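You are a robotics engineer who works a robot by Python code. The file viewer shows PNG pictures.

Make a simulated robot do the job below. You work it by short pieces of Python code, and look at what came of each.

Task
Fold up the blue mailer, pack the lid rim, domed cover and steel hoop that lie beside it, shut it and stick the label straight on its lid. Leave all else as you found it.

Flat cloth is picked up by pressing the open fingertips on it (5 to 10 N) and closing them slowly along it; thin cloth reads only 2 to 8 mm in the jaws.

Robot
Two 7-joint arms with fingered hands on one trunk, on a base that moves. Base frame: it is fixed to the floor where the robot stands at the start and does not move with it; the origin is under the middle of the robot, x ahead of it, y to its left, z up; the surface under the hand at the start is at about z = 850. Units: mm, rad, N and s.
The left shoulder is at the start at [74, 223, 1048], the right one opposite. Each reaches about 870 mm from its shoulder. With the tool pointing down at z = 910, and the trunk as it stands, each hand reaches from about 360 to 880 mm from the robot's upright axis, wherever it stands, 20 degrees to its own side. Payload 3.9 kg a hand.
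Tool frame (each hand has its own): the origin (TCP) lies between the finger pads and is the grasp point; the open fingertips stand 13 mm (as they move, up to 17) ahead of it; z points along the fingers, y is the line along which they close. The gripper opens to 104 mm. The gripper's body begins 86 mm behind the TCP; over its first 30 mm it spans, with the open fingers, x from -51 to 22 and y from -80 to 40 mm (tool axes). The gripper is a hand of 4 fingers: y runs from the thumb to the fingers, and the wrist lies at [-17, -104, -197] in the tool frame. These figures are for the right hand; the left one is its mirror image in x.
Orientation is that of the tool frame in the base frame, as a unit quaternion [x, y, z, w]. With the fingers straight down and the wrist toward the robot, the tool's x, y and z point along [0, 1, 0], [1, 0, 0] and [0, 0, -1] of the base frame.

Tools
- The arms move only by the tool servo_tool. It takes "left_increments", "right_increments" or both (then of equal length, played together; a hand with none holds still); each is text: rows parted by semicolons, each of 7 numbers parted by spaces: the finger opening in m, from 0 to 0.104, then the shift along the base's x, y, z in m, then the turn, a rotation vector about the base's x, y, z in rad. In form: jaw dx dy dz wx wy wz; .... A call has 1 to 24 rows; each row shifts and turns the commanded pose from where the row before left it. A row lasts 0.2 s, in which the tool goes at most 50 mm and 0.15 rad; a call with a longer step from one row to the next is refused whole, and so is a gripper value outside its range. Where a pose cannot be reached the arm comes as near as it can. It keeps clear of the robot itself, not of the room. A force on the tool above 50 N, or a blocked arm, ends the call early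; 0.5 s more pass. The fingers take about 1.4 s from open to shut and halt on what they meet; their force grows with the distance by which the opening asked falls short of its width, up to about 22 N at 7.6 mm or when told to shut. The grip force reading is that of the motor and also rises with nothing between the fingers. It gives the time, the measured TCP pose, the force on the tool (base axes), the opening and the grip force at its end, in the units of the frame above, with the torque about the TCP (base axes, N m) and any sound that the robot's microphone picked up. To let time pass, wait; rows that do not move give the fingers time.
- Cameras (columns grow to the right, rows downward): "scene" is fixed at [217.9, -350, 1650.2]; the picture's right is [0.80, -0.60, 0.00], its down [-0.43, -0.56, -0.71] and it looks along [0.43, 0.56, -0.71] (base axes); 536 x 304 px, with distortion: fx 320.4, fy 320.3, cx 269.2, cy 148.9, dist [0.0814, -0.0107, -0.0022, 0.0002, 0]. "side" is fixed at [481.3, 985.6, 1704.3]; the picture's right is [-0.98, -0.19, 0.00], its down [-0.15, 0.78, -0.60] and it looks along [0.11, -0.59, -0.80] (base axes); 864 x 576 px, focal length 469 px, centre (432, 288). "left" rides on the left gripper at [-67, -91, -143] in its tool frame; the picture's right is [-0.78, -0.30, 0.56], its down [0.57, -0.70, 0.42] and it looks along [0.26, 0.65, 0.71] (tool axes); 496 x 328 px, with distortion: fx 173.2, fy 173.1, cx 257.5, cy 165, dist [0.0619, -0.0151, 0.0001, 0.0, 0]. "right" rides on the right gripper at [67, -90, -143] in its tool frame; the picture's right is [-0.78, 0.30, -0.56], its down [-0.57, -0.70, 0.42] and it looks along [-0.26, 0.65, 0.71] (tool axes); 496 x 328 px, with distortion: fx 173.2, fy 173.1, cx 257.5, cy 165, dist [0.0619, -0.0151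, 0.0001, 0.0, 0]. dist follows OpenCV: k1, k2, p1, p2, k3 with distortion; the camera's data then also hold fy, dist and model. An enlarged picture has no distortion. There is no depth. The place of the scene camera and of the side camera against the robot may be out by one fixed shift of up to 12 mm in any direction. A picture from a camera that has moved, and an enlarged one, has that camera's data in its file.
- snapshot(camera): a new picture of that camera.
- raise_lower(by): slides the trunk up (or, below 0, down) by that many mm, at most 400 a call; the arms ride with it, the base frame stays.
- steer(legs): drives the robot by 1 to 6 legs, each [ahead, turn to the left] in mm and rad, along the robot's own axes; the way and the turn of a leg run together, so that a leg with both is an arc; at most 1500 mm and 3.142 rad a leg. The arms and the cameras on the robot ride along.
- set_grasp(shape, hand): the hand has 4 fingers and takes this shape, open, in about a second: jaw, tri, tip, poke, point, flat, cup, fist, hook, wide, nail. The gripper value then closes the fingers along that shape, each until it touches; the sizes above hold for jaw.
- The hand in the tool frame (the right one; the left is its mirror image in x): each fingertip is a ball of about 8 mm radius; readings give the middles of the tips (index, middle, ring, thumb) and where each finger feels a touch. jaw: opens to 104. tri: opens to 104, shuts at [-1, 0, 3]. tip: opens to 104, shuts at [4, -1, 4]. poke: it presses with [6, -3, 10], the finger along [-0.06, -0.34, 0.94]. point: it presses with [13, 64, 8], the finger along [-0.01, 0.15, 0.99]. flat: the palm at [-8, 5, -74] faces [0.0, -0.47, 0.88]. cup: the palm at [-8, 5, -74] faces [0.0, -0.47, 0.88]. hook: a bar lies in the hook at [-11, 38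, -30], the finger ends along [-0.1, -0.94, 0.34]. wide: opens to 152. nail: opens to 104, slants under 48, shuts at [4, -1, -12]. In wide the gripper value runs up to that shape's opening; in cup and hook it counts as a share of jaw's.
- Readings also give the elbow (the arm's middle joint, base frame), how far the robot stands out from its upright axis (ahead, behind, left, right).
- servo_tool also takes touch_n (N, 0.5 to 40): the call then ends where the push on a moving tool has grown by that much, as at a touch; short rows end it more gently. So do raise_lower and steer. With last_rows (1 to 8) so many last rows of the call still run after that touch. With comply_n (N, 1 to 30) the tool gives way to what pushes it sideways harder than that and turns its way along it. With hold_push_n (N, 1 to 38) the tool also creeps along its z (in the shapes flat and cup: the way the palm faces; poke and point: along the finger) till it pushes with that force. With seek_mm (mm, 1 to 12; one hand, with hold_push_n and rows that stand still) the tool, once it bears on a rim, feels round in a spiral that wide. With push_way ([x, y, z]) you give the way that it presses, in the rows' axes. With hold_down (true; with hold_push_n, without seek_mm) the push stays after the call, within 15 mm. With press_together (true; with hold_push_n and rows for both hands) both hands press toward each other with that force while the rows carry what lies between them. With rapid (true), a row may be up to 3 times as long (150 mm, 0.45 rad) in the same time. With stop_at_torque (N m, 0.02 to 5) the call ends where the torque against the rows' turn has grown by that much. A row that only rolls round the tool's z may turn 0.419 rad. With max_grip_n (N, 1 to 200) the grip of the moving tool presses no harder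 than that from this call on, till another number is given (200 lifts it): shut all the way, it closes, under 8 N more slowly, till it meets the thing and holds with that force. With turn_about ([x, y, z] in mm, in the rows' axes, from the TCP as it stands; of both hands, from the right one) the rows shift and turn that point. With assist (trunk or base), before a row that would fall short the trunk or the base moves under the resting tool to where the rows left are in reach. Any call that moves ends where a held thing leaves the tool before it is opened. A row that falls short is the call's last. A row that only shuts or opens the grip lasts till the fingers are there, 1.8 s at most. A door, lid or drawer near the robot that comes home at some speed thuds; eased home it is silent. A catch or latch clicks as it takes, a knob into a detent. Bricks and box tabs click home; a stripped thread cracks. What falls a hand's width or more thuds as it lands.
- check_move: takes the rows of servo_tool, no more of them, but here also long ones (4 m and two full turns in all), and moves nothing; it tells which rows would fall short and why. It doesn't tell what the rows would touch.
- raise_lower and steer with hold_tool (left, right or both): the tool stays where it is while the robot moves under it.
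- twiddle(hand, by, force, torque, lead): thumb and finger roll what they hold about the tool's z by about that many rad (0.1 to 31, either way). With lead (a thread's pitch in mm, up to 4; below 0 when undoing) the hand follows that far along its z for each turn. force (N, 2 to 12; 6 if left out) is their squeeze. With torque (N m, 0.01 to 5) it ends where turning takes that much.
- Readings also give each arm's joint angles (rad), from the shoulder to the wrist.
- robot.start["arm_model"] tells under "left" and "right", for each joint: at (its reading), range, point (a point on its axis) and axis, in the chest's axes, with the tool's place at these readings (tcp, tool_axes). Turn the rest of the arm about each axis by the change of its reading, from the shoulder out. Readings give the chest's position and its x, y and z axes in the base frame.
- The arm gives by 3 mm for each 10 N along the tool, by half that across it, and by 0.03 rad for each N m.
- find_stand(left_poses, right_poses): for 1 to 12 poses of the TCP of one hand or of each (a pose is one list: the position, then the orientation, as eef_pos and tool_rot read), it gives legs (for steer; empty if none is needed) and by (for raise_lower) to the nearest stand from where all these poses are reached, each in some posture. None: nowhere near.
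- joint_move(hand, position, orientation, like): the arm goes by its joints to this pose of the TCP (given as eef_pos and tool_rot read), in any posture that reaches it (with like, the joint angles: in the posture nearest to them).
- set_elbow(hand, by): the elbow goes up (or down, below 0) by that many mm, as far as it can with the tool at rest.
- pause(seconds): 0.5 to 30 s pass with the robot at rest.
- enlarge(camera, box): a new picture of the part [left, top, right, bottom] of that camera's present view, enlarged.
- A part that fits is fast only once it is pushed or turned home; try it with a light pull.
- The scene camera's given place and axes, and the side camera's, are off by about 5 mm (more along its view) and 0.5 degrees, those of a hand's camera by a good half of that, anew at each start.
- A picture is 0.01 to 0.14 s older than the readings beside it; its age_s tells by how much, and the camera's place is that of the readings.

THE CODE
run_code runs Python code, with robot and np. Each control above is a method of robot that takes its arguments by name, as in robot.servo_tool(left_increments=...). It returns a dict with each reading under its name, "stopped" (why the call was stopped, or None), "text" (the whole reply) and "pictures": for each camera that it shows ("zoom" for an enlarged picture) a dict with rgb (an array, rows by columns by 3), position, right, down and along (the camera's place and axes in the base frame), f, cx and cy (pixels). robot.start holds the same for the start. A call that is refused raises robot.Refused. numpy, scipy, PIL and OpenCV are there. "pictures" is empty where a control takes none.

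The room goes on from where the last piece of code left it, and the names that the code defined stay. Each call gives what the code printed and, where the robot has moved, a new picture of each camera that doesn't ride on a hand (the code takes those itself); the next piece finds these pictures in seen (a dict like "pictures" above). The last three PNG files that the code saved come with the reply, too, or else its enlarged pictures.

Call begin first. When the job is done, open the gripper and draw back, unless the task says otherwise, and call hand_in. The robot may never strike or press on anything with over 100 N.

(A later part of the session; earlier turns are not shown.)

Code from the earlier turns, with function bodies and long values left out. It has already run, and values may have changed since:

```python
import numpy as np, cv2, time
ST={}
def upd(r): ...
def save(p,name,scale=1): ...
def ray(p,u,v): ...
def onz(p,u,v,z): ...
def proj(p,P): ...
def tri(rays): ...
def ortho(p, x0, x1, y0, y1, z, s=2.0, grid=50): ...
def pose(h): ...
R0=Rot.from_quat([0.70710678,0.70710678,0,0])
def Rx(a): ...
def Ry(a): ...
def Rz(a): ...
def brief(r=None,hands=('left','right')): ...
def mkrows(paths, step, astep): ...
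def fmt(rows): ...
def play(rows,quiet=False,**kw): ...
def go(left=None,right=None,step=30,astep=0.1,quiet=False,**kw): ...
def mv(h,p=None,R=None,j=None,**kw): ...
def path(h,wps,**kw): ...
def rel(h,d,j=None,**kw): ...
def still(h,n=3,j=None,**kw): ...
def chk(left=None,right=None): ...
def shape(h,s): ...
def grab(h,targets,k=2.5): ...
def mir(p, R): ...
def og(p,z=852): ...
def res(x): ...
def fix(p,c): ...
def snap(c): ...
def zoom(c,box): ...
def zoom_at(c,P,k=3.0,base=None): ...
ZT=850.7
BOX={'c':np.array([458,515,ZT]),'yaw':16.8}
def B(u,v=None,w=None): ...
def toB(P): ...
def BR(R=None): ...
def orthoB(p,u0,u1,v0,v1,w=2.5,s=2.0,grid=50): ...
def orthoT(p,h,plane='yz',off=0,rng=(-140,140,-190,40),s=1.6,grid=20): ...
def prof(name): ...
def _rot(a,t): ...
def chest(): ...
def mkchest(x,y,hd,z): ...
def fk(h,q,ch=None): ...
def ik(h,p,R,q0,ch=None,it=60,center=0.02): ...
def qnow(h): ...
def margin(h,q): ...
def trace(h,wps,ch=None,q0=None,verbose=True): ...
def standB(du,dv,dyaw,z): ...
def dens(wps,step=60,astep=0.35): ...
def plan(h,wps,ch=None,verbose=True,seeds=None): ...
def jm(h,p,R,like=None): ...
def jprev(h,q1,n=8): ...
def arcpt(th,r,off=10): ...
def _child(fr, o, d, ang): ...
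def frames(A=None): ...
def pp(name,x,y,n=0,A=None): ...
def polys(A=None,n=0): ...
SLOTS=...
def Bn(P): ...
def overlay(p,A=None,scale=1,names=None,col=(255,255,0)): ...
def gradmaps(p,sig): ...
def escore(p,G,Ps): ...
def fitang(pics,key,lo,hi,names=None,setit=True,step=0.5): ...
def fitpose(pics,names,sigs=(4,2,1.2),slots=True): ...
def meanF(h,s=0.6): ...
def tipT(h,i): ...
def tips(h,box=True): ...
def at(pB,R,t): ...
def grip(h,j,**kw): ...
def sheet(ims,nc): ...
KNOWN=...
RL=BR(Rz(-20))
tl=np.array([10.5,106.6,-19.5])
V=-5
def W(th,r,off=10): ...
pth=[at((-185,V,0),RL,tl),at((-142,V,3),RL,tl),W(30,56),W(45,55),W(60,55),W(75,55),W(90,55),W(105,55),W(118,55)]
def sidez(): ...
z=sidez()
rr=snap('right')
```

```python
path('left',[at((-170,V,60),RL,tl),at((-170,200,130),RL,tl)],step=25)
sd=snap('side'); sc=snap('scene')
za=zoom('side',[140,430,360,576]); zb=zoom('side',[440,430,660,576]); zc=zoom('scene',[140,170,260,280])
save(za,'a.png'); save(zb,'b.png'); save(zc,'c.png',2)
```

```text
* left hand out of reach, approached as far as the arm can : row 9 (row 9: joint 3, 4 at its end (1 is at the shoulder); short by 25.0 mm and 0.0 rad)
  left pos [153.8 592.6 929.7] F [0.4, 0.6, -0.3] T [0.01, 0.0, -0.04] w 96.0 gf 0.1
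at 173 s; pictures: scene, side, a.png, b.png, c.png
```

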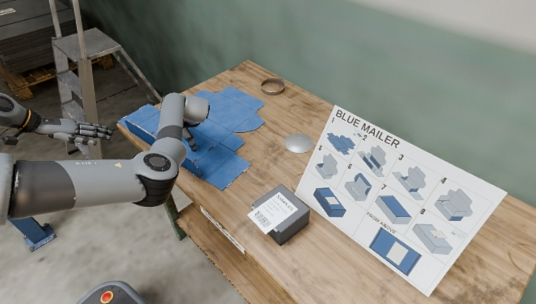

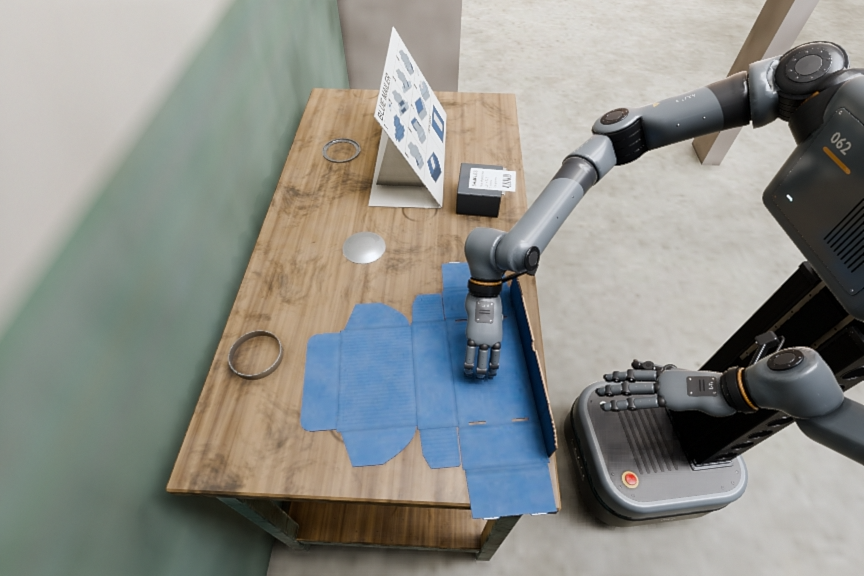

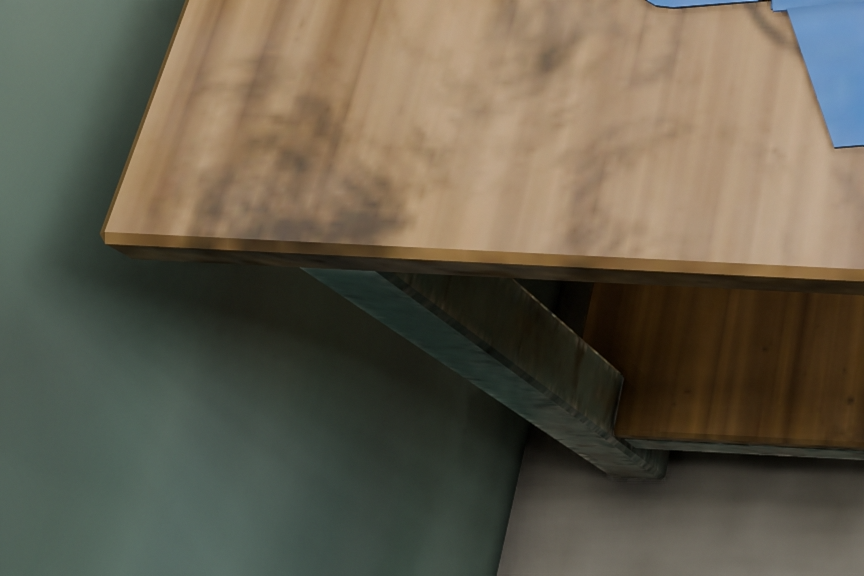

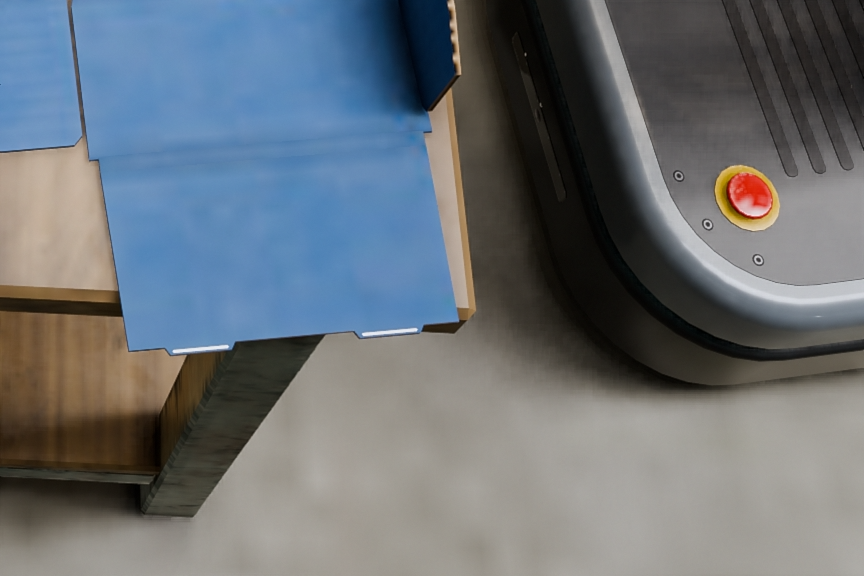

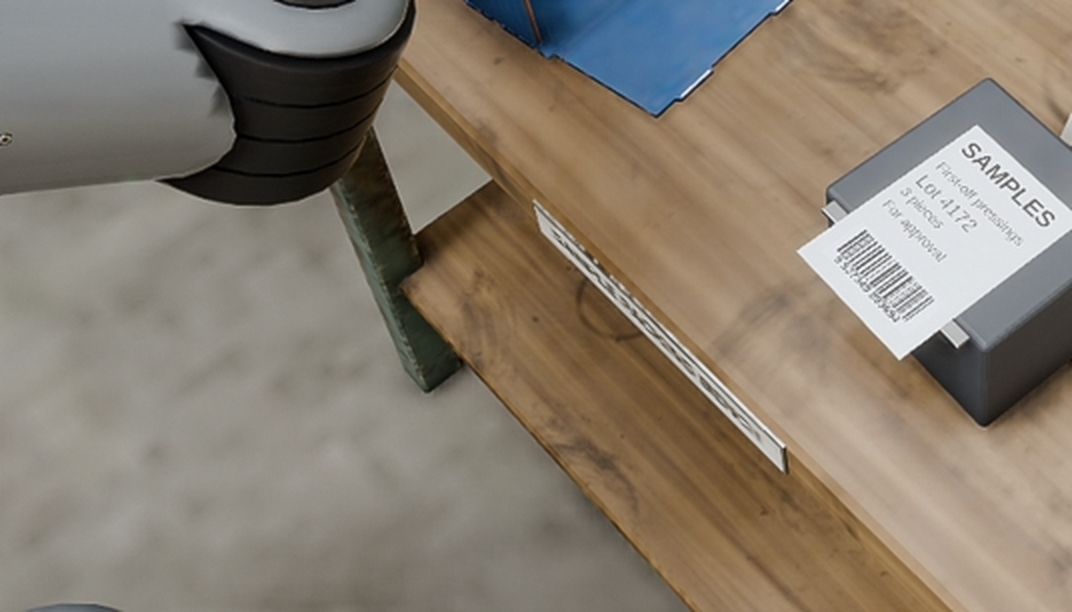

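```python
TFL=onz(zb,468,310,ZT); TBL=onz(za,106,233,ZT); print('front left',TFL,toB(TFL),'back left',TBL,toB(TBL))
print('leg',onz(zb,192,517,0),onz(zc,428/2,393/2,0), 'front edge',onz(zc,795/2,452/2,ZT),onz(zc,405/2,62/2,ZT))
zs=zoom('scene',[195,200,255,258]); 
src=proj(zs,[ray(zc,u/2,v/2)[0]+1000*ray(zc,u/2,v/2)[1] for u,v in [(533,200),(785,448),(786,474),(540,232)]]).astype(np.float32)
save(cv2.warpPerspective(zs['rgb'],cv2.getPerspectiveTransform(src,np.float32([[20,20],[880,20],[880,170],[20,170]])),(900,190),flags=cv2.INTER_CUBIC),'a.png')
def flatR(yaw,slope,roll=0): 
    "flat hand: fingers point along yaw (box frame), sloping down by slope deg, rolled about the finger line"
    return Rz(BOX['yaw'])*Rz(yaw)*Ry(slope)*Rx(roll)*Ry(-28)*R0
ti=np.array([-17.1,94.9,-23.0])
for du,dv,zc_ in [(-400,-60,1290),(-400,0,1290),(-400,0,1200)]:
  ch=standB(du,dv,2,zc_); print(du,dv,zc_)
  plan('right',[(B(-15,-40,15),BR(Rz(80)))],ch)
  for yaw in (-70,-90):
    print(yaw,end=''); plan('left',[at((225,200,-22),flatR(yaw,12),ti),at((225,150,30),flatR(yaw,12),ti),at((160,145,130),flatR(-90,12),ti),at((70,145,160),flatR(-90,12),ti),at((-35,145,125),flatR(-90,12),ti)],ch)
```

```text
front left [304.7 773.6 850.7] [-78.3 271.8   0. ] back left [972.1 866.9 850.7] [590.  184.7   0. ]
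leg [337.3 761.7   0. ] [354.4 710.7   0. ] front edge [406.3  33.6 850.7] [361.8 368.  850.7]
-400 -60 1290
  right err 0 margin 0.39 jump 0.00 q0 [0.29, 0.69, -0.97, 2.12, 0.76, -1.02, -0.23] q1 [0.29, 0.69, -0.97, 2.12, 0.76, -1.02, -0.23] elbow [-215. -436.  217.] [-215. -436.  217.]
-70  left err 32 margin 0.13 jump 0.44 q0 [0.89, 0.5, -0.17, 0.17, 1.58, -1.34, -1.94] q1 [-0.13, 1.07, -0.06, 1.94, 1.95, -1.35, -1.39] elbow [-86. 268. 312.] [-347.  419.  298.]
-90  left err 104 margin 0.32 jump 0.75 q0 [0.73, 0.57, -0.31, 0.63, 1.59, -1.51, -1.86] q1 [-0.13, 1.08, -0.07, 1.94, 1.95, -1.34, -1.39] elbow [-120.  292.  282.] [-346.  420.  300.]
-400 0 1290
  right err 0 margin 0.32 jump 0.00 q0 [0.22, 0.86, -0.88, 2.2, 0.89, -0.96, -0.34] q1 [0.22, 0.86, -0.88, 2.2, 0.89, -0.96, -0.34] elbow [-237. -418.  243.] [-237. -418.  243.]
-70  left err 5 margin 0.41 jump 0.38 q0 [0.76, 0.46, -0.21, 0.44, 1.57, -1.25, -1.77] q1 [-0.1, 1.02, -0.15, 2.06, 1.84, -1.26, -1.26] elbow [-108.  324.  277.] [-340.  470.  283.]
-90  left err 82 margin 0.45 jump 0.44 q0 [0.76, 0.49, -0.35, 0.61, 1.59, -1.46, -1.82] q1 [-0.09, 1.03, -0.16, 2.06, 1.85, -1.25, -1.26] elbow [-111.  330.  278.] [-339.  471.  285.]
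-400 0 1200
  right err 0 margin 0.13 jump 0.00 q0 [0.3, 0.94, -0.76, 2.39, 1.01, -1.11, -0.21] q1 [0.3, 0.94, -0.76, 2.39, 1.01, -1.11, -0.21] elbow [-217. -433.  179.] [-217. -433.  179.]
-70  left err 0 margin 0.52 jump 0.25 q0 [1.11, 0.95, -2.01, 0.91, 0.27, 0.93, 0.94] q1 [0.83, 1.74, -1.43, 2.0, -0.42, 0.88, 1.2] elbow [-110.  411.  290.] [-280.  508.  399.]
-90  left err 34 margin 0.32 jump 0.58 q0 [0.97, 0.5, -0.32, 0.39, 1.58, -1.57, -1.84] q1 [-0.09, 1.14, 0.02, 2.2, 1.99, -1.3, -1.1] elbow [-73. 319. 240.] [-337.  489.  228.]
at 173 s; pictures: a.png
```

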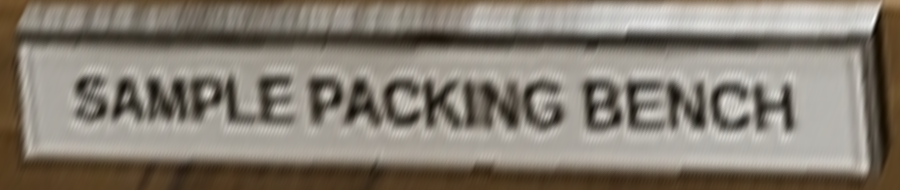

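```python
def slide(h,dB,dyaw,push=9,step=5,astep=0.03):
    P,R=pose(h); Pb=toB(P); c2=B(dB[0],dB[1],0); y2=BOX['yaw']+dyaw
    P2=c2+Rz(y2).apply(Pb); R2=Rz(dyaw)*R
    r=mv(h,P2,R2,step=step,astep=astep,hold_push_n=push,hold_down=True)
    BOX['c']=c2; BOX['yaw']=y2; return r
still('right',3,hold_push_n=9,hold_down=True)
slide('right',(16,30),15)
z=zoom('side',[270,240,630,560]); fitpose(z,['T','DL','DR','BL','BR','IL','IR'],sigs=(8,4,2,1.2))
save(overlay(z,scale=1.5),'a.png'); print(tips('right'))
```

```text
right pos [462.3 504.7 865.1] F [1.6, 1.3, 9.5] T [0.21, -0.08, -0.11] w 79.5 gf 0.6
  right pos [474.5 538.8 864.8] F [0.4, -3.7, 8.0] T [0.26, 0.01, 0.02] w 77.5 gf 0.5
box [440.3 567.9 850.7] yaw 32.77 shift [-19.4   2.4] 2.38
[[ 12.2   5.6  10.2]
 [ 31.8  -4.2  11.6]
 [ 55.7  -2.8  14.8]
 [  3.6 -91.4  10.9]]
at 176 s; pictures: scene, side, a.png
```

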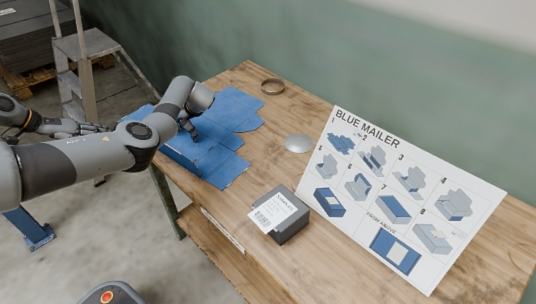

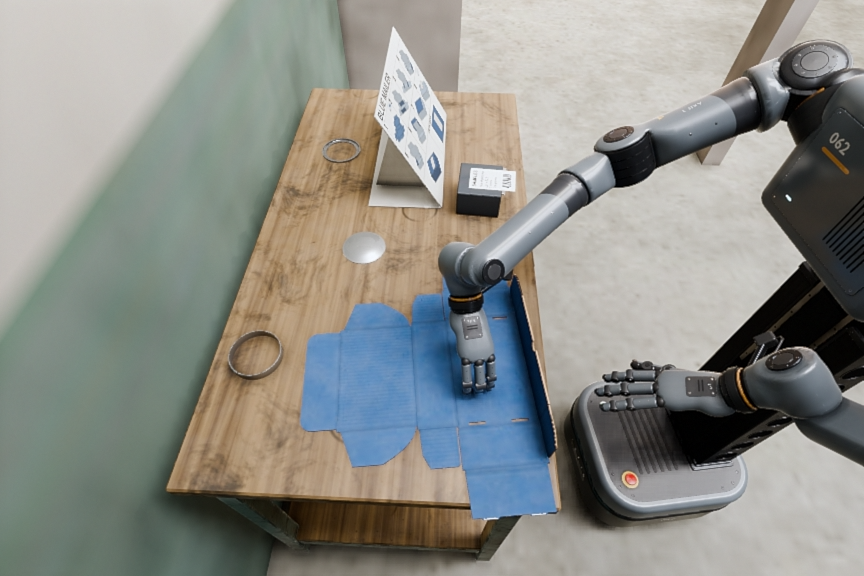

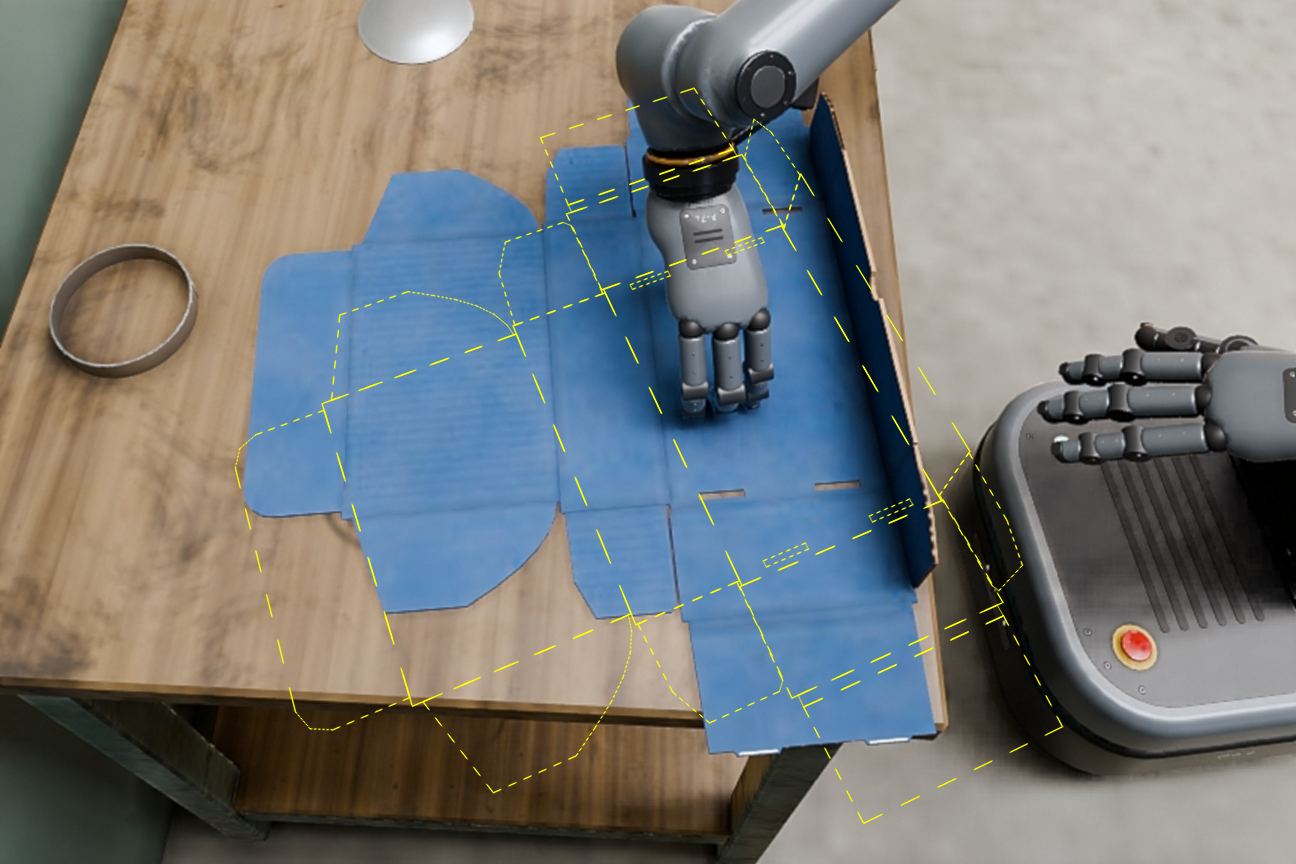

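```python
BOX['c']=np.array([452.2,532.3,ZT]); BOX['yaw']=15.38
rel('right',[0,0,120],step=20)
mv('left',*at((-190,260,90),RL,tl),step=25)
z=zoom('side',[270,240,630,560]); fitpose(z,['T','DL','DR','BL','BR','IL'])
print(chk(right=[(B(-30,-20,140),BR(Rz(40))),(B(-79,10,130),BR()),(B(-79,10,45),BR())]))
plan('right',[(B(-79,10,130),BR()),(B(-79,10,45),BR()),(B(-60,20,45),BR(Rz(15)))])
print(tips('left'))
```

```text
right pos [478.5 540.1 980.1] F [-0.1, 0.0, -0.5] T [0.0, -0.03, 0.0] w 81.4 gf 0.0
  left pos [ 92.4 730.4 923. ] F [-0.6, 0.3, -0.2] T [-0.01, -0.01, 0.01] w 96.0 gf 0.1
box [452.5 533.3 850.7] yaw 15.44 shift [0.3 1. ] 0.06
every row is in reach
right fingertips at the last pose, as now bent (base frame): [[414.0, 545.0, 893.0], [421.0, 524.0, 893.0], [427.0, 502.0, 897.0], [324.0, 509.0, 894.0]]
  right err 0 margin 0.46 jump 0.23 q0 [0.85, 0.56, -1.19, 1.94, 0.34, -1.55, 1.46] q1 [0.82, 0.56, -1.31, 1.73, 0.31, -1.16, 1.28] elbow [-292. -337.  289.] [-300. -339.  280.]
[[-211.4  237.1   95.2]
 [-191.7  260.    90.8]
 [-189.5  289.2   97.1]
 [-256.8  226.4  119.1]]
at 180 s; pictures: scene, side, 391_zoom.png
```

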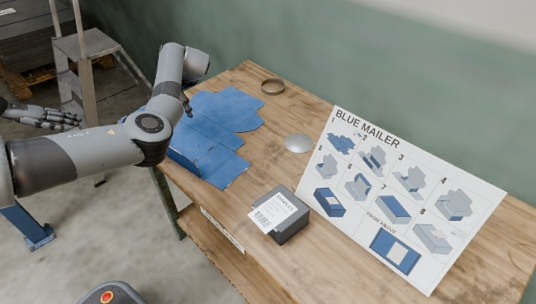

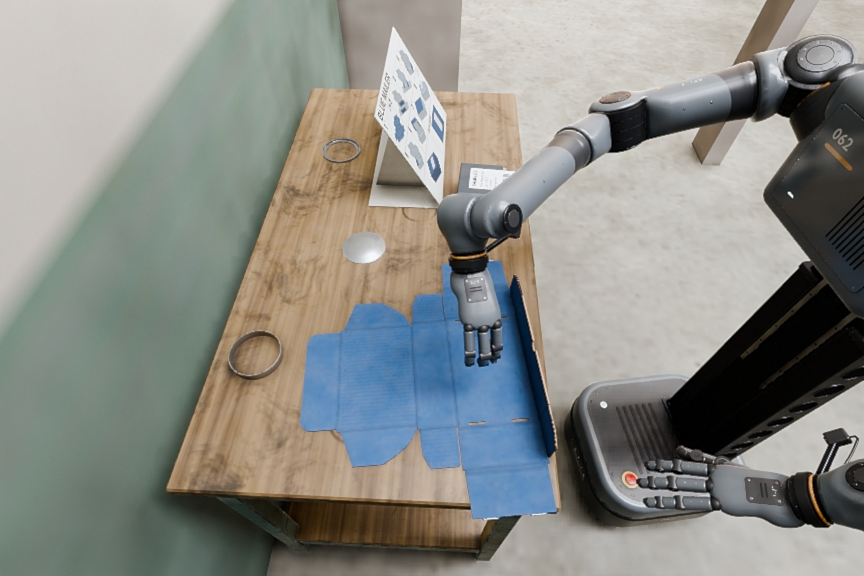

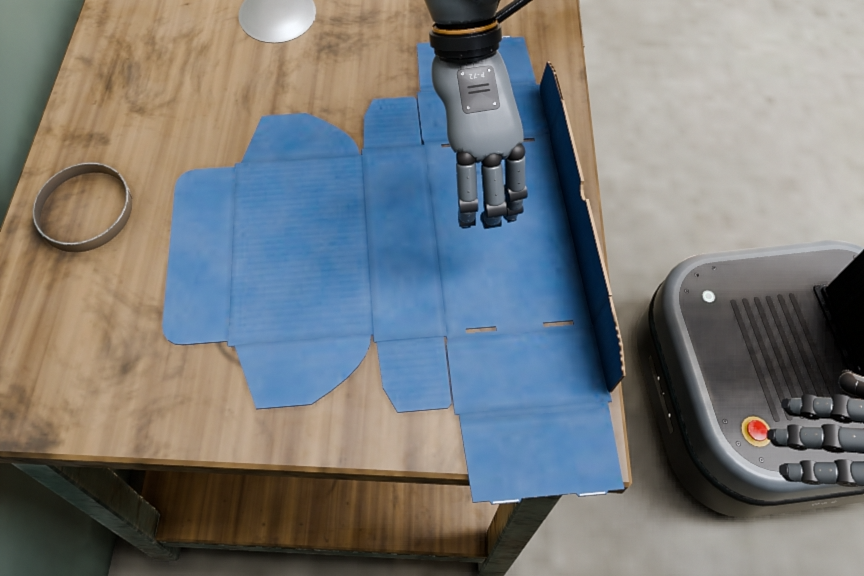

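```python
path('right',[(B(-30,-20,140),BR(Rz(40)),0.06),(B(-79.5,-30,130),BR(),0.05),(B(-79.5,-30,48),BR(),0.05)],step=20)
grip('right',0.02); r=grip('right',0.0,max_grip_n=16); brief(r,['right']); print(tips('right'),r.get('right_touch'))
def drag(h,dB,dyaw,dz=0,step=5,astep=0.03):
    P,R=pose(h); Pb=toB(P); c2=B(dB[0],dB[1],0); y2=BOX['yaw']+dyaw
    P2=c2+Rz(y2).apply(Pb)+[0,0,dz]; R2=Rz(dyaw)*R
    r=mv(h,P2,R2,step=step,astep=astep); BOX['c']=c2; BOX['yaw']=y2; return r
def search(p,names,du=20,dv=20,dy=8):
    P=polys(n=0.8); Ps=[P[n] for n in names]+SLOTS; G=gradmaps(p,5); c0=BOX['c'].copy(); y0=BOX['yaw']; best=(-1,)
    for a in np.arange(-dy,dy+.1,2):
        for x_ in np.arange(-du,du+1,8):
            for y_ in np.arange(-dv,dv+1,8):
                BOX['c']=c0+[x_,y_,0]; BOX['yaw']=y0+a; s=escore(p,G,Ps)
                if s>best[0]: best=(s,BOX['c'].copy(),BOX['yaw'])
    BOX['c'],BOX['yaw']=best[1:]; fitpose(p,names)
drag('right',(16,30),15,dz=1)
z=zoom('side',[270,240,630,560]); search(z,['T','DL','DR','BL','BR','IL'],24,24,12)
save(overlay(z,scale=1.5),'a.png'); print(tips('right'))
```

```text
right pos [383.4 481.1 900.2] F [0.6, 0.5, -0.6] T [0.0, 0.01, 0.01] w 49.7 gf 0.0
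  right pos [383.3 481.2 900.7] F [-0.7, 0.4, -0.8] T [-0.04, -0.03, 0.03] w 0.0 gf 15.8
[[-78.  -24.3  46.4]
 [-75.5 -43.   46.8]
 [-76.6 -61.5  49.4]
 [-91.4 -32.   47.1]] [[6.9, -2.5, 4.8], [-11.1, -1.4, 4.2], [-29.9, -2.1, 2.8], [0.2, -4.6, 3.7]]
  right pos [406.3 500.3 901.8] F [-0.3, -0.8, 0.0] T [0.04, -0.05, -0.09] w 0.0 gf 16.1
box [469.8 552.5 850.7] yaw 16.83 shift [-6.1  2.1] -1.61
[[-71.  -23.5  45.5]
 [-70.8 -41.2  48.1]
 [-68.4 -59.8  51. ]
 [-85.  -32.8  47.5]]
at 190 s; pictures: scene, side, a.png
```

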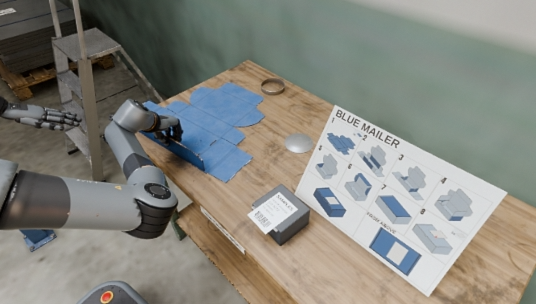

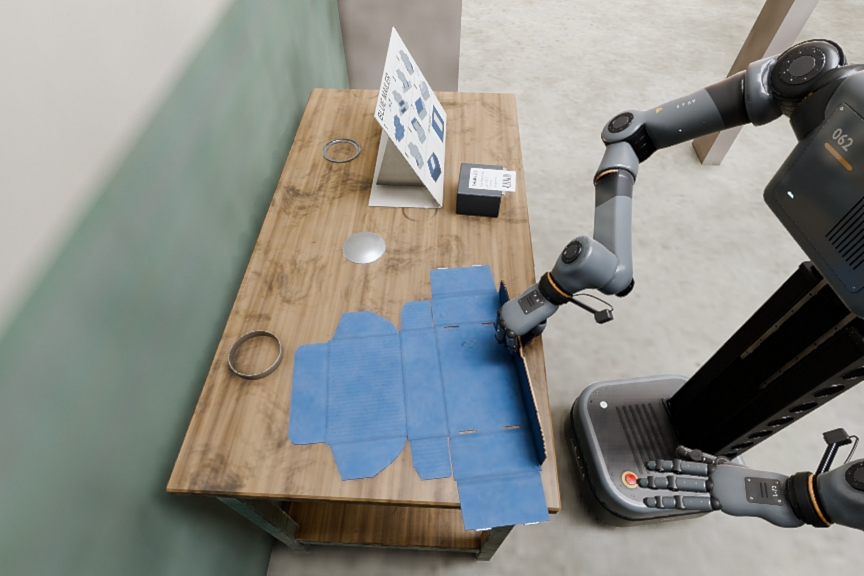

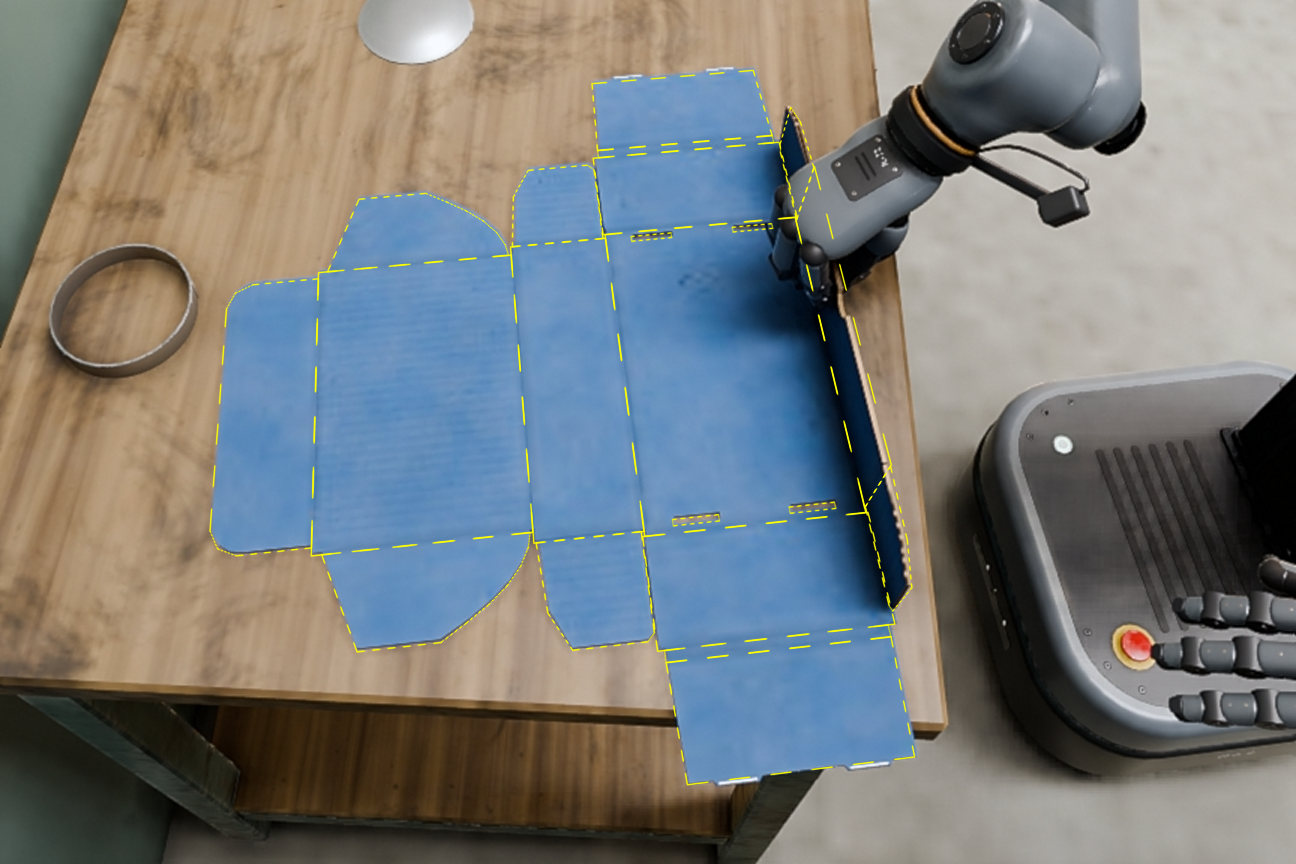

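```python
def edgeL(P):
    "distance of base-frame point beyond the table's left edge"
    d=(TBL-TFL)[:2]; d=d/np.linalg.norm(d); return float(np.cross(d,(np.array(P)-TFL)[:2]))
TFR=np.array([406.3,33.6,ZT])
def edgeF(P):
    d=(TFL-TFR)[:2]; d=d/np.linalg.norm(d); return float(np.cross(d,(np.array(P)-TFL)[:2]))
print(edgeL(B(72,275,0)),edgeL(B(80,267,0)),edgeL(B(244,176,0)),edgeF(B(-77,121,0)))
piv=B(-78,-33,0)
def rotp(P,a): return piv+Rz(a).apply(np.array(P)-piv)
for a in (10,14,17): print(a,[round(edgeL(rotp(B(u,176,0),a))) for u in (217,271)],edgeF(rotp(B(-77,121,0),a)))
shape('left','poke'); grip('left',0.0); tp=tipT('left',0); print(tp)
Rp=BR(Rz(-20))
pth=[at((-100,300,140),Rp,tp),at((95,266,100),Rp,tp),at((95,266,1),Rp,tp),(rotp(at((82,266,1),Rp,tp)[0],15),Rp)]
print(chk(left=pth))
```

```text
40.96469115415806 34.294672538180514 -30.314675060749064 -38.523711753892584
10 [7, 24] -12.435684300950332
14 [21, 42] -2.3760098997744237
17 [30, 54] 4.981883128805922
[ -5.9 -10.1  -1.1]
every row is in reach
left fingertips at the last pose, as now bent (base frame): [[380.0, 839.0, 851.0], [388.0, 856.0, 895.0], [385.0, 875.0, 904.0], [390.0, 828.0, 884.0]]
at 192 s; pictures: scene, side
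```

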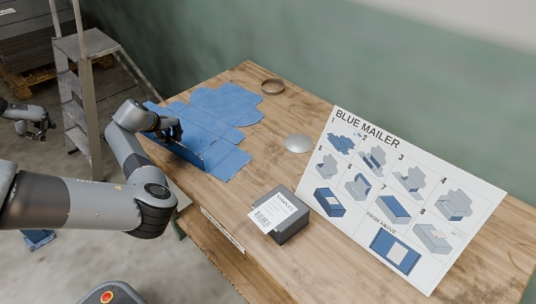

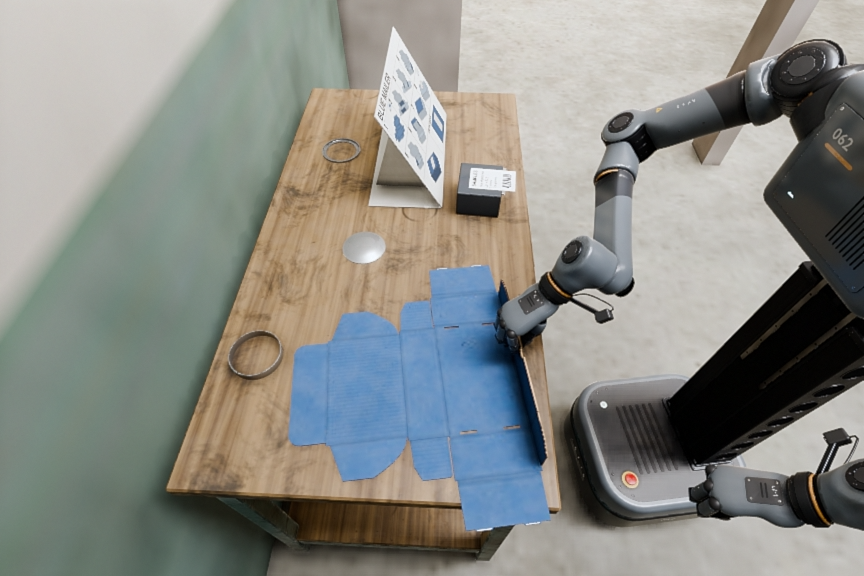

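```python
path('left',[at((-100,300,140),Rp,tp),at((98,262,60),Rp,tp)],step=35)
tp=tipT('left',0); print(tp)
mv('left',*at((98,262,-1),Rp,tp),step=12); print(tips('left'))
c=B(81,262,-1)
path('left',[(rotp(c,a)-Rp.apply(tp),Rp) for a in (0,5,10,14.5)],step=6); print(tips('left'))
BOX['c']=rotp(BOX['c'],14); BOX['c'][2]=ZT; BOX['yaw']+=14
z=zoom('side',[270,240,630,560]); search(z,['T','DL','DR','BL','BR','IL'],16,16,6)
save(overlay(z,scale=1.5),'a.png'); print([round(edgeL(B(u,176,0))) for u in (217,271)])
```

```text
left pos [496.3 834.8 909.8] F [0.4, 0.3, -0.3] T [-0.05, -0.01, 0.01] w 0.3 gf 0.1
[ -5.9 -10.1  -1.1]
  left pos [499.  836.5 849.6] F [-0.1, -0.1, 0.1] T [-0.03, -0.03, -0.02] w 0.3 gf 0.0
[[ 98.6 261.3   0. ]
 [111.3 275.2  42.8]
 [114.  294.3  53. ]
 [104.3 247.2  33.5]]
  left pos [395.1 840.  848. ] F [0.1, 0.4, -0.1] T [0.01, 0.0, -0.02] w 0.3 gf 0.0
[[  3.5 293.3  -4.1]
 [ 12.6 308.6  41.2]
 [ 15.2 327.7  51.4]
 [  6.7 279.2  31. ]]
box [456.6 561.5 850.7] yaw 29.10 shift [ 1.8 -5.2] 0.28
[11, 31]
at 201 s; pictures: scene, side, a.png
```

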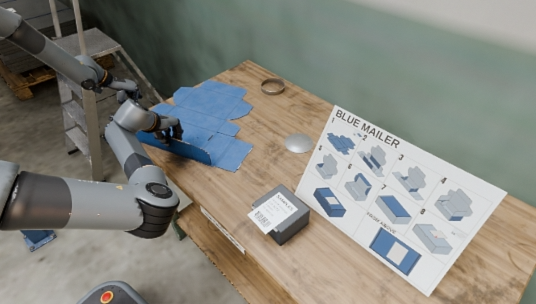

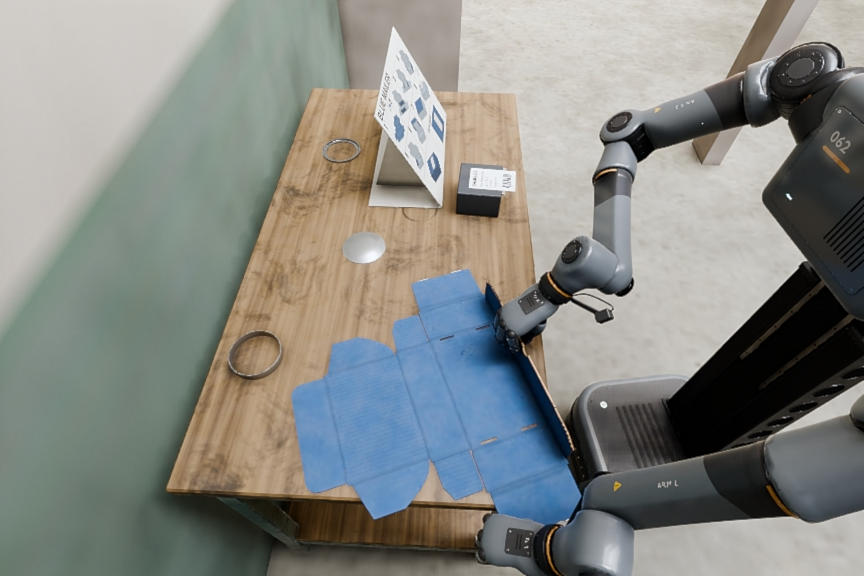

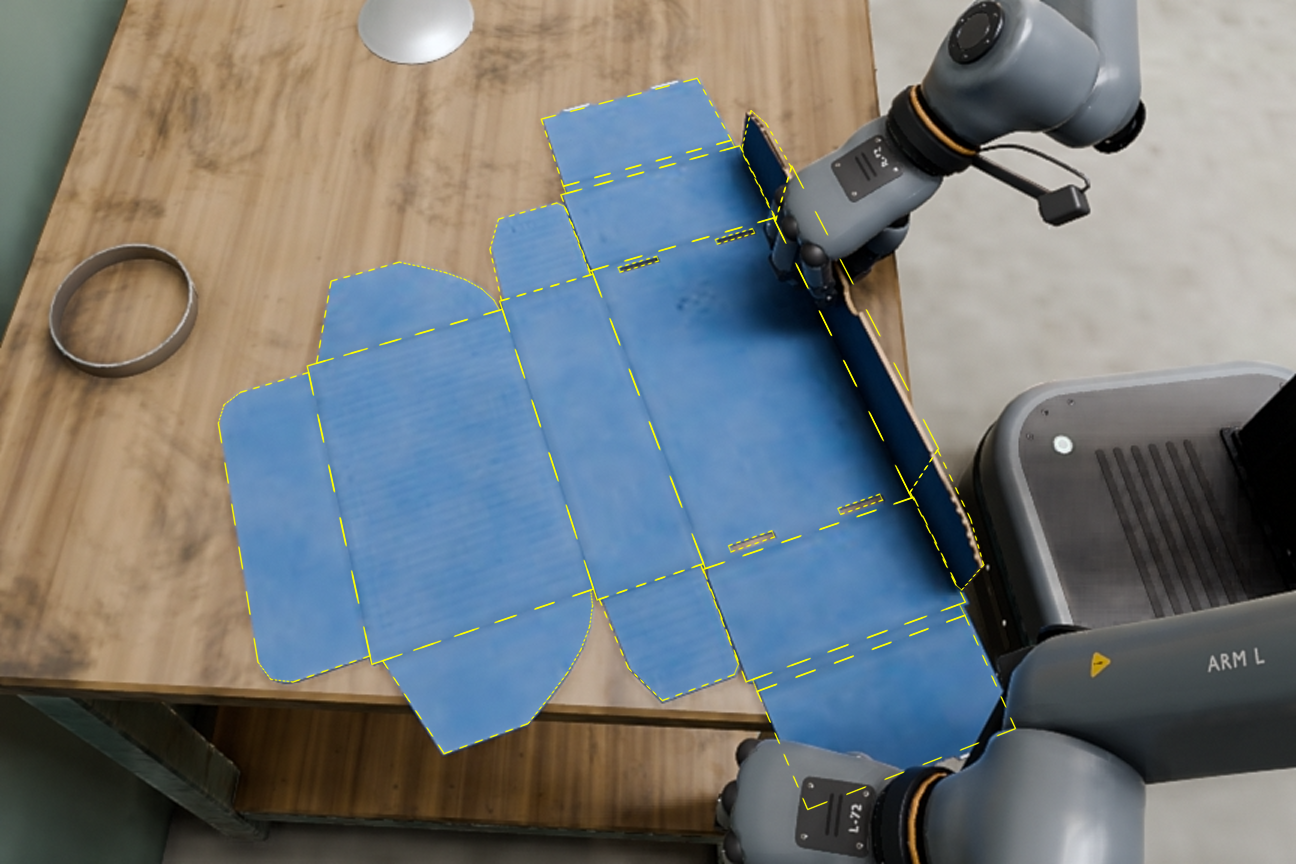

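```python
d=np.array([-0.136,0.99,0])*25
go(left=(pose('left')[0]+d+[-2,0,0],),right=(pose('right')[0]+d,),step=5)
BOX['c']=BOX['c']+d
grip('right',0.05,max_grip_n=200)
go(left=[(pose('left')[0]+[25,30,0],),(pose('left')[0]+[25,80,130],)],right=[(pose('right')[0]+[0,0,10],),(pose('right')[0]+[0,0,100],)],step=20)
z=zoom('side',[270,250,630,576]); search(z,['T','DL','DR','BL','BR','IL'],16,16,6)
print(fitang([z,snap('right')],'F',70,110,['F','FL','FR']))
save(overlay(z,scale=1.5),'a.png'); print([round(edgeL(B(u,176,0))) for u in (217,271)],edgeF(B(-77,121,0)),toB(chest()[0]))
```

```text
left pos [391.7 865.6 847.9] F [0.5, -0.1, 0.1] T [-0.01, 0.02, 0.0] w 0.3 gf 0.0
  right pos [400.5 525.3 902.4] F [-0.5, 0.2, 0.6] T [-0.06, -0.01, 0.13] w 0.0 gf 16.0
  left pos [413.9 947.4 979.1] F [0.0, -0.5, -0.2] T [0.0, -0.01, -0.02] w 0.3 gf 0.1
  right pos [ 400.5  523.4 1001.2] F [0.8, 0.1, 0.8] T [-0.01, 0.01, 0.02] w 48.3 gf 0.0
box [454.8 586.4 850.7] yaw 28.42 shift [1.6 0.1] -0.69
84.0
[35, 53] -8.629020358759439 [-628.6   65.4  440.4]
at 207 s; pictures: scene, side, a.png
```

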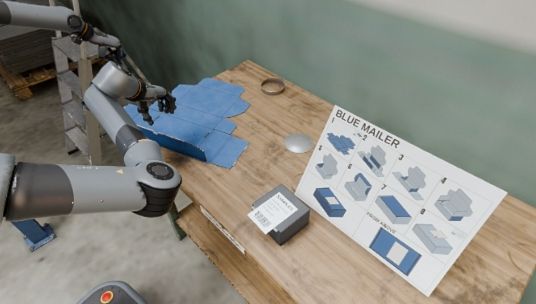

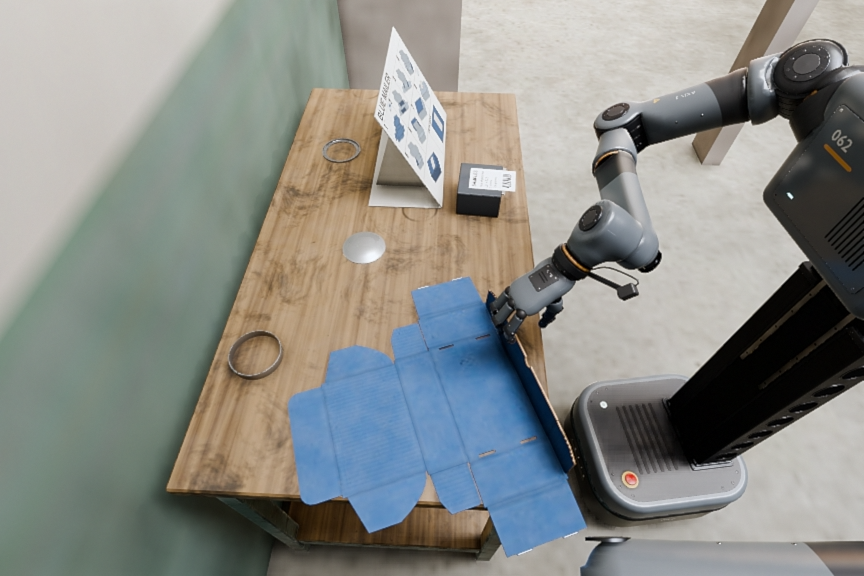

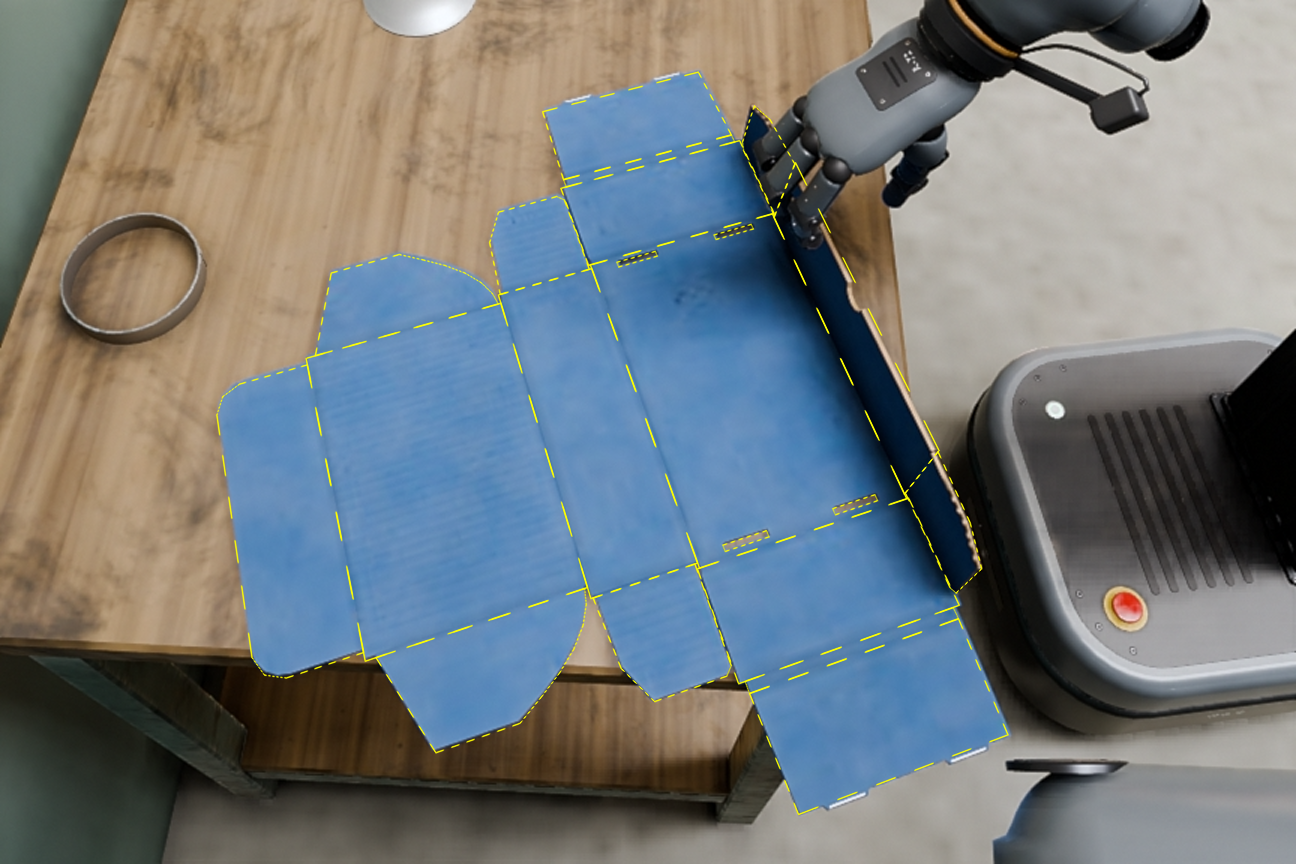

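```python
def fwd(d,dz=0,dh=0):
    t,R=chest(); return t+R@np.array([d,0,dz]),R@Rz(dh).as_matrix()
def lidpt(psi,r=155,v=145): t=np.radians(psi); return (77+r*np.cos(t),v,1+r*np.sin(t))
RF=flatR(-85,12)
lp=[at((240,230,-25),RF,ti),at((240,155,-25),RF,ti),at(lidpt(15),RF,ti),at(lidpt(50),RF,ti),at(lidpt(90),RF,ti),at(lidpt(136),RF,ti)]
for d,dz in [(140,0),(170,-40),(200,-40),(170,-80)]:
    ch=fwd(d,dz); print(d,dz)
    plan('left',lp,ch); plan('right',[(B(-20,-20,15),BR(Rz(80))),(B(-20,-240,15),BR(Rz(80)))],ch)
```

```text
140 0
  left err 121 margin 0.41 jump 0.47 q0 [0.75, 0.62, -0.18, 0.45, 1.58, -1.45, -1.83] q1 [-0.21, 0.92, 0.02, 1.98, 1.74, -1.2, -1.19] elbow [-134.  332.  298.] [-361.  474.  264.]
  right err 0 margin 0.74 jump 0.14 q0 [0.67, 0.6, -1.05, 1.75, 1.21, -0.98, -0.58] q1 [0.55, 0.95, -0.8, 1.66, 1.64, -1.09, -1.1] elbow [-291. -349.  259.] [-352. -428.  304.]
170 -40
  left err 74 margin 0.38 jump 0.57 q0 [0.79, 0.66, -0.15, 0.41, 1.58, -1.49, -1.84] q1 [-0.35, 0.96, 0.15, 2.14, 1.79, -1.21, -1.12] elbow [-99. 333. 271.] [-360.  483.  243.]
  right err 0 margin 0.54 jump 0.16 q0 [0.69, 0.7, -1.06, 1.95, 1.18, -1.0, -0.43] q1 [0.53, 1.11, -0.8, 1.88, 1.68, -1.05, -1.0] elbow [-267. -378.  235.] [-346. -458.  294.]
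200 -40
  left err 47 margin 0.29 jump 0.45 q0 [0.81, 0.66, -0.13, 0.32, 1.58, -1.5, -1.9] q1 [-0.47, 0.94, 0.22, 2.21, 1.79, -1.22, -1.14] elbow [-66. 326. 276.] [-361.  477.  247.]
  right err 0 margin 0.43 jump 0.16 q0 [0.58, 0.69, -1.02, 2.04, 1.08, -1.06, -0.39] q1 [0.42, 1.14, -0.73, 1.99, 1.63, -1.05, -0.96] elbow [-263. -383.  214.] [-343. -469.  290.]
170 -80
  left err 60 margin 0.32 jump 0.39 q0 [0.76, 0.7, -0.14, 0.54, 1.6, -1.53, -1.73] q1 [-0.36, 1.0, 0.24, 2.2, 1.85, -1.24, -1.05] elbow [-105.  347.  232.] [-358.  491.  216.]
  right err 0 margin 0.46 jump 0.16 q0 [0.78, 0.76, -1.08, 2.02, 1.25, -1.0, -0.36] q1 [0.59, 1.19, -0.79, 1.94, 1.76, -1.06, -0.95] elbow [-254. -391.  224.] [-346. -468.  280.]
at 207 s; pictures: none, as the robot has not moved
```

```python
def lp_(y0):
    return [at((215,200,-25),flatR(y0,12),ti),at((232,155,-25),flatR(y0,12),ti),at(lidpt(10,v=152),flatR(y0,12),ti),at(lidpt(30),flatR(-75,12),ti),at(lidpt(50),RF,ti),at(lidpt(90),RF,ti),at(lidpt(136),RF,ti)]
for d,dz in [(170,-40),(190,-60)]:
  for y0 in (-55,-65):
    ch=fwd(d,dz); print(d,dz,y0,end='')
    plan('left',lp_(y0),ch)
```

```text
170 -40 -55  left err 0 margin 0.53 jump 0.47 q0 [0.79, 1.18, -1.71, 1.19, 0.5, 0.55, 0.78] q1 [0.55, 1.79, -1.41, 1.98, -0.12, 0.66, 0.92] elbow [-150.  441.  325.] [-254.  510.  447.]
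170 -40 -65  left err 0 margin 0.54 jump 0.31 q0 [0.85, 1.03, -1.83, 0.85, 0.37, 0.84, 0.88] q1 [0.5, 1.78, -1.35, 1.98, -0.13, 0.66, 0.93] elbow [-127.  409.  305.] [-255.  510.  445.]
190 -60 -55  left err 0 margin 0.43 jump 0.46 q0 [0.76, 1.3, -1.66, 1.35, 0.47, 0.5, 0.76] q1 [0.57, 1.89, -1.44, 2.08, -0.09, 0.66, 0.89] elbow [-147.  458.  326.] [-251.  505.  453.]
190 -60 -65  left err 0 margin 0.43 jump 0.28 q0 [0.86, 1.18, -1.79, 1.07, 0.34, 0.76, 0.86] q1 [0.52, 1.89, -1.39, 2.08, -0.09, 0.66, 0.89] elbow [-122.  432.  313.] [-251.  505.  452.]
at 207 s; pictures: none, as the robot has not moved
```

```python
upd(robot.steer(legs=[[170,0]])); upd(robot.raise_lower(by=-40)); print(toB(chest()[0]),ST['robot x, y, heading'])
pr=[(B(40,-40,130),BR(Rz(50)),0.08),(B(-22,-25,120),BR(Rz(85)),0.08),(B(-22,-25,28),BR(Rz(85)),0.08)]
t=chk(right=pr); print(t)
if t.startswith('every'): path('right',pr,step=25)
shape('left','flat')
R65=flatR(-65,12)
o=plan('left',[at((200,240,40),R65,ti)]+lp_(-65)); jprev('left',o[0][0])
print(chk(left=[at((200,240,40),R65,ti)]+lp_(-65)))
```

```text
[-461.9   31.2  400.9] [34.5, 389.3, 0.296]
every row is in reach
right fingertips at the last pose, as now bent (base frame): [[426.0, 579.0, 875.0], [445.0, 589.0, 875.0], [464.0, 597.0, 878.0], [461.0, 523.0, 876.0]]
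  right pos [447.3 557.1 878.7] F [-0.1, -0.1, 0.7] T [0.0, 0.0, -0.02] w 81.8 gf 0.2
  left err 0 margin 0.53 jump 0.31 q0 [0.86, 1.3, -1.74, 1.09, 0.24, 0.84, 0.95] q1 [0.43, 1.8, -1.29, 1.98, -0.12, 0.67, 0.92] elbow [-151.  453.  358.] [-255.  508.  447.]
   tcp [307. 299.  89.] tip1 [401. 254. 105.] wrist [227. 367. 286.] elbow [-97. 403. 420.]
   tcp [337. 346.  84.] tip1 [431. 307. 112.] wrist [220. 392. 269.] elbow [-103.  410.  410.]
   tcp [356. 373.  87.] tip1 [445. 335. 128.] wrist [212. 412. 253.] elbow [-109.  418.  399.]
   tcp [361. 380.  88.] tip1 [441. 336. 139.] wrist [201. 429. 236.] elbow [-116.  425.  390.]
   tcp [348. 370.  80.] tip1 [419. 317. 136.] wrist [188. 442. 218.] elbow [-124.  432.  381.]
   tcp [314. 351.  60.] tip1 [377. 288. 117.] wrist [172. 453. 198.] elbow [-133.  439.  372.]
   tcp [258. 332.  29.] tip1 [313. 260.  81.] wrist [152. 462. 176.] elbow [-142.  446.  365.]
   tcp [180. 324.  -8.] tip1 [230. 243.  35.] wrist [130. 471. 152.] elbow [-151.  453.  358.]
every row is in reach
left fingertips at the last pose, as now bent (base frame): [[355.0, 702.0, 955.0], [385.0, 706.0, 955.0], [401.0, 731.0, 954.0], [308.0, 723.0, 969.0]]
at 215 s; pictures: scene, side
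```

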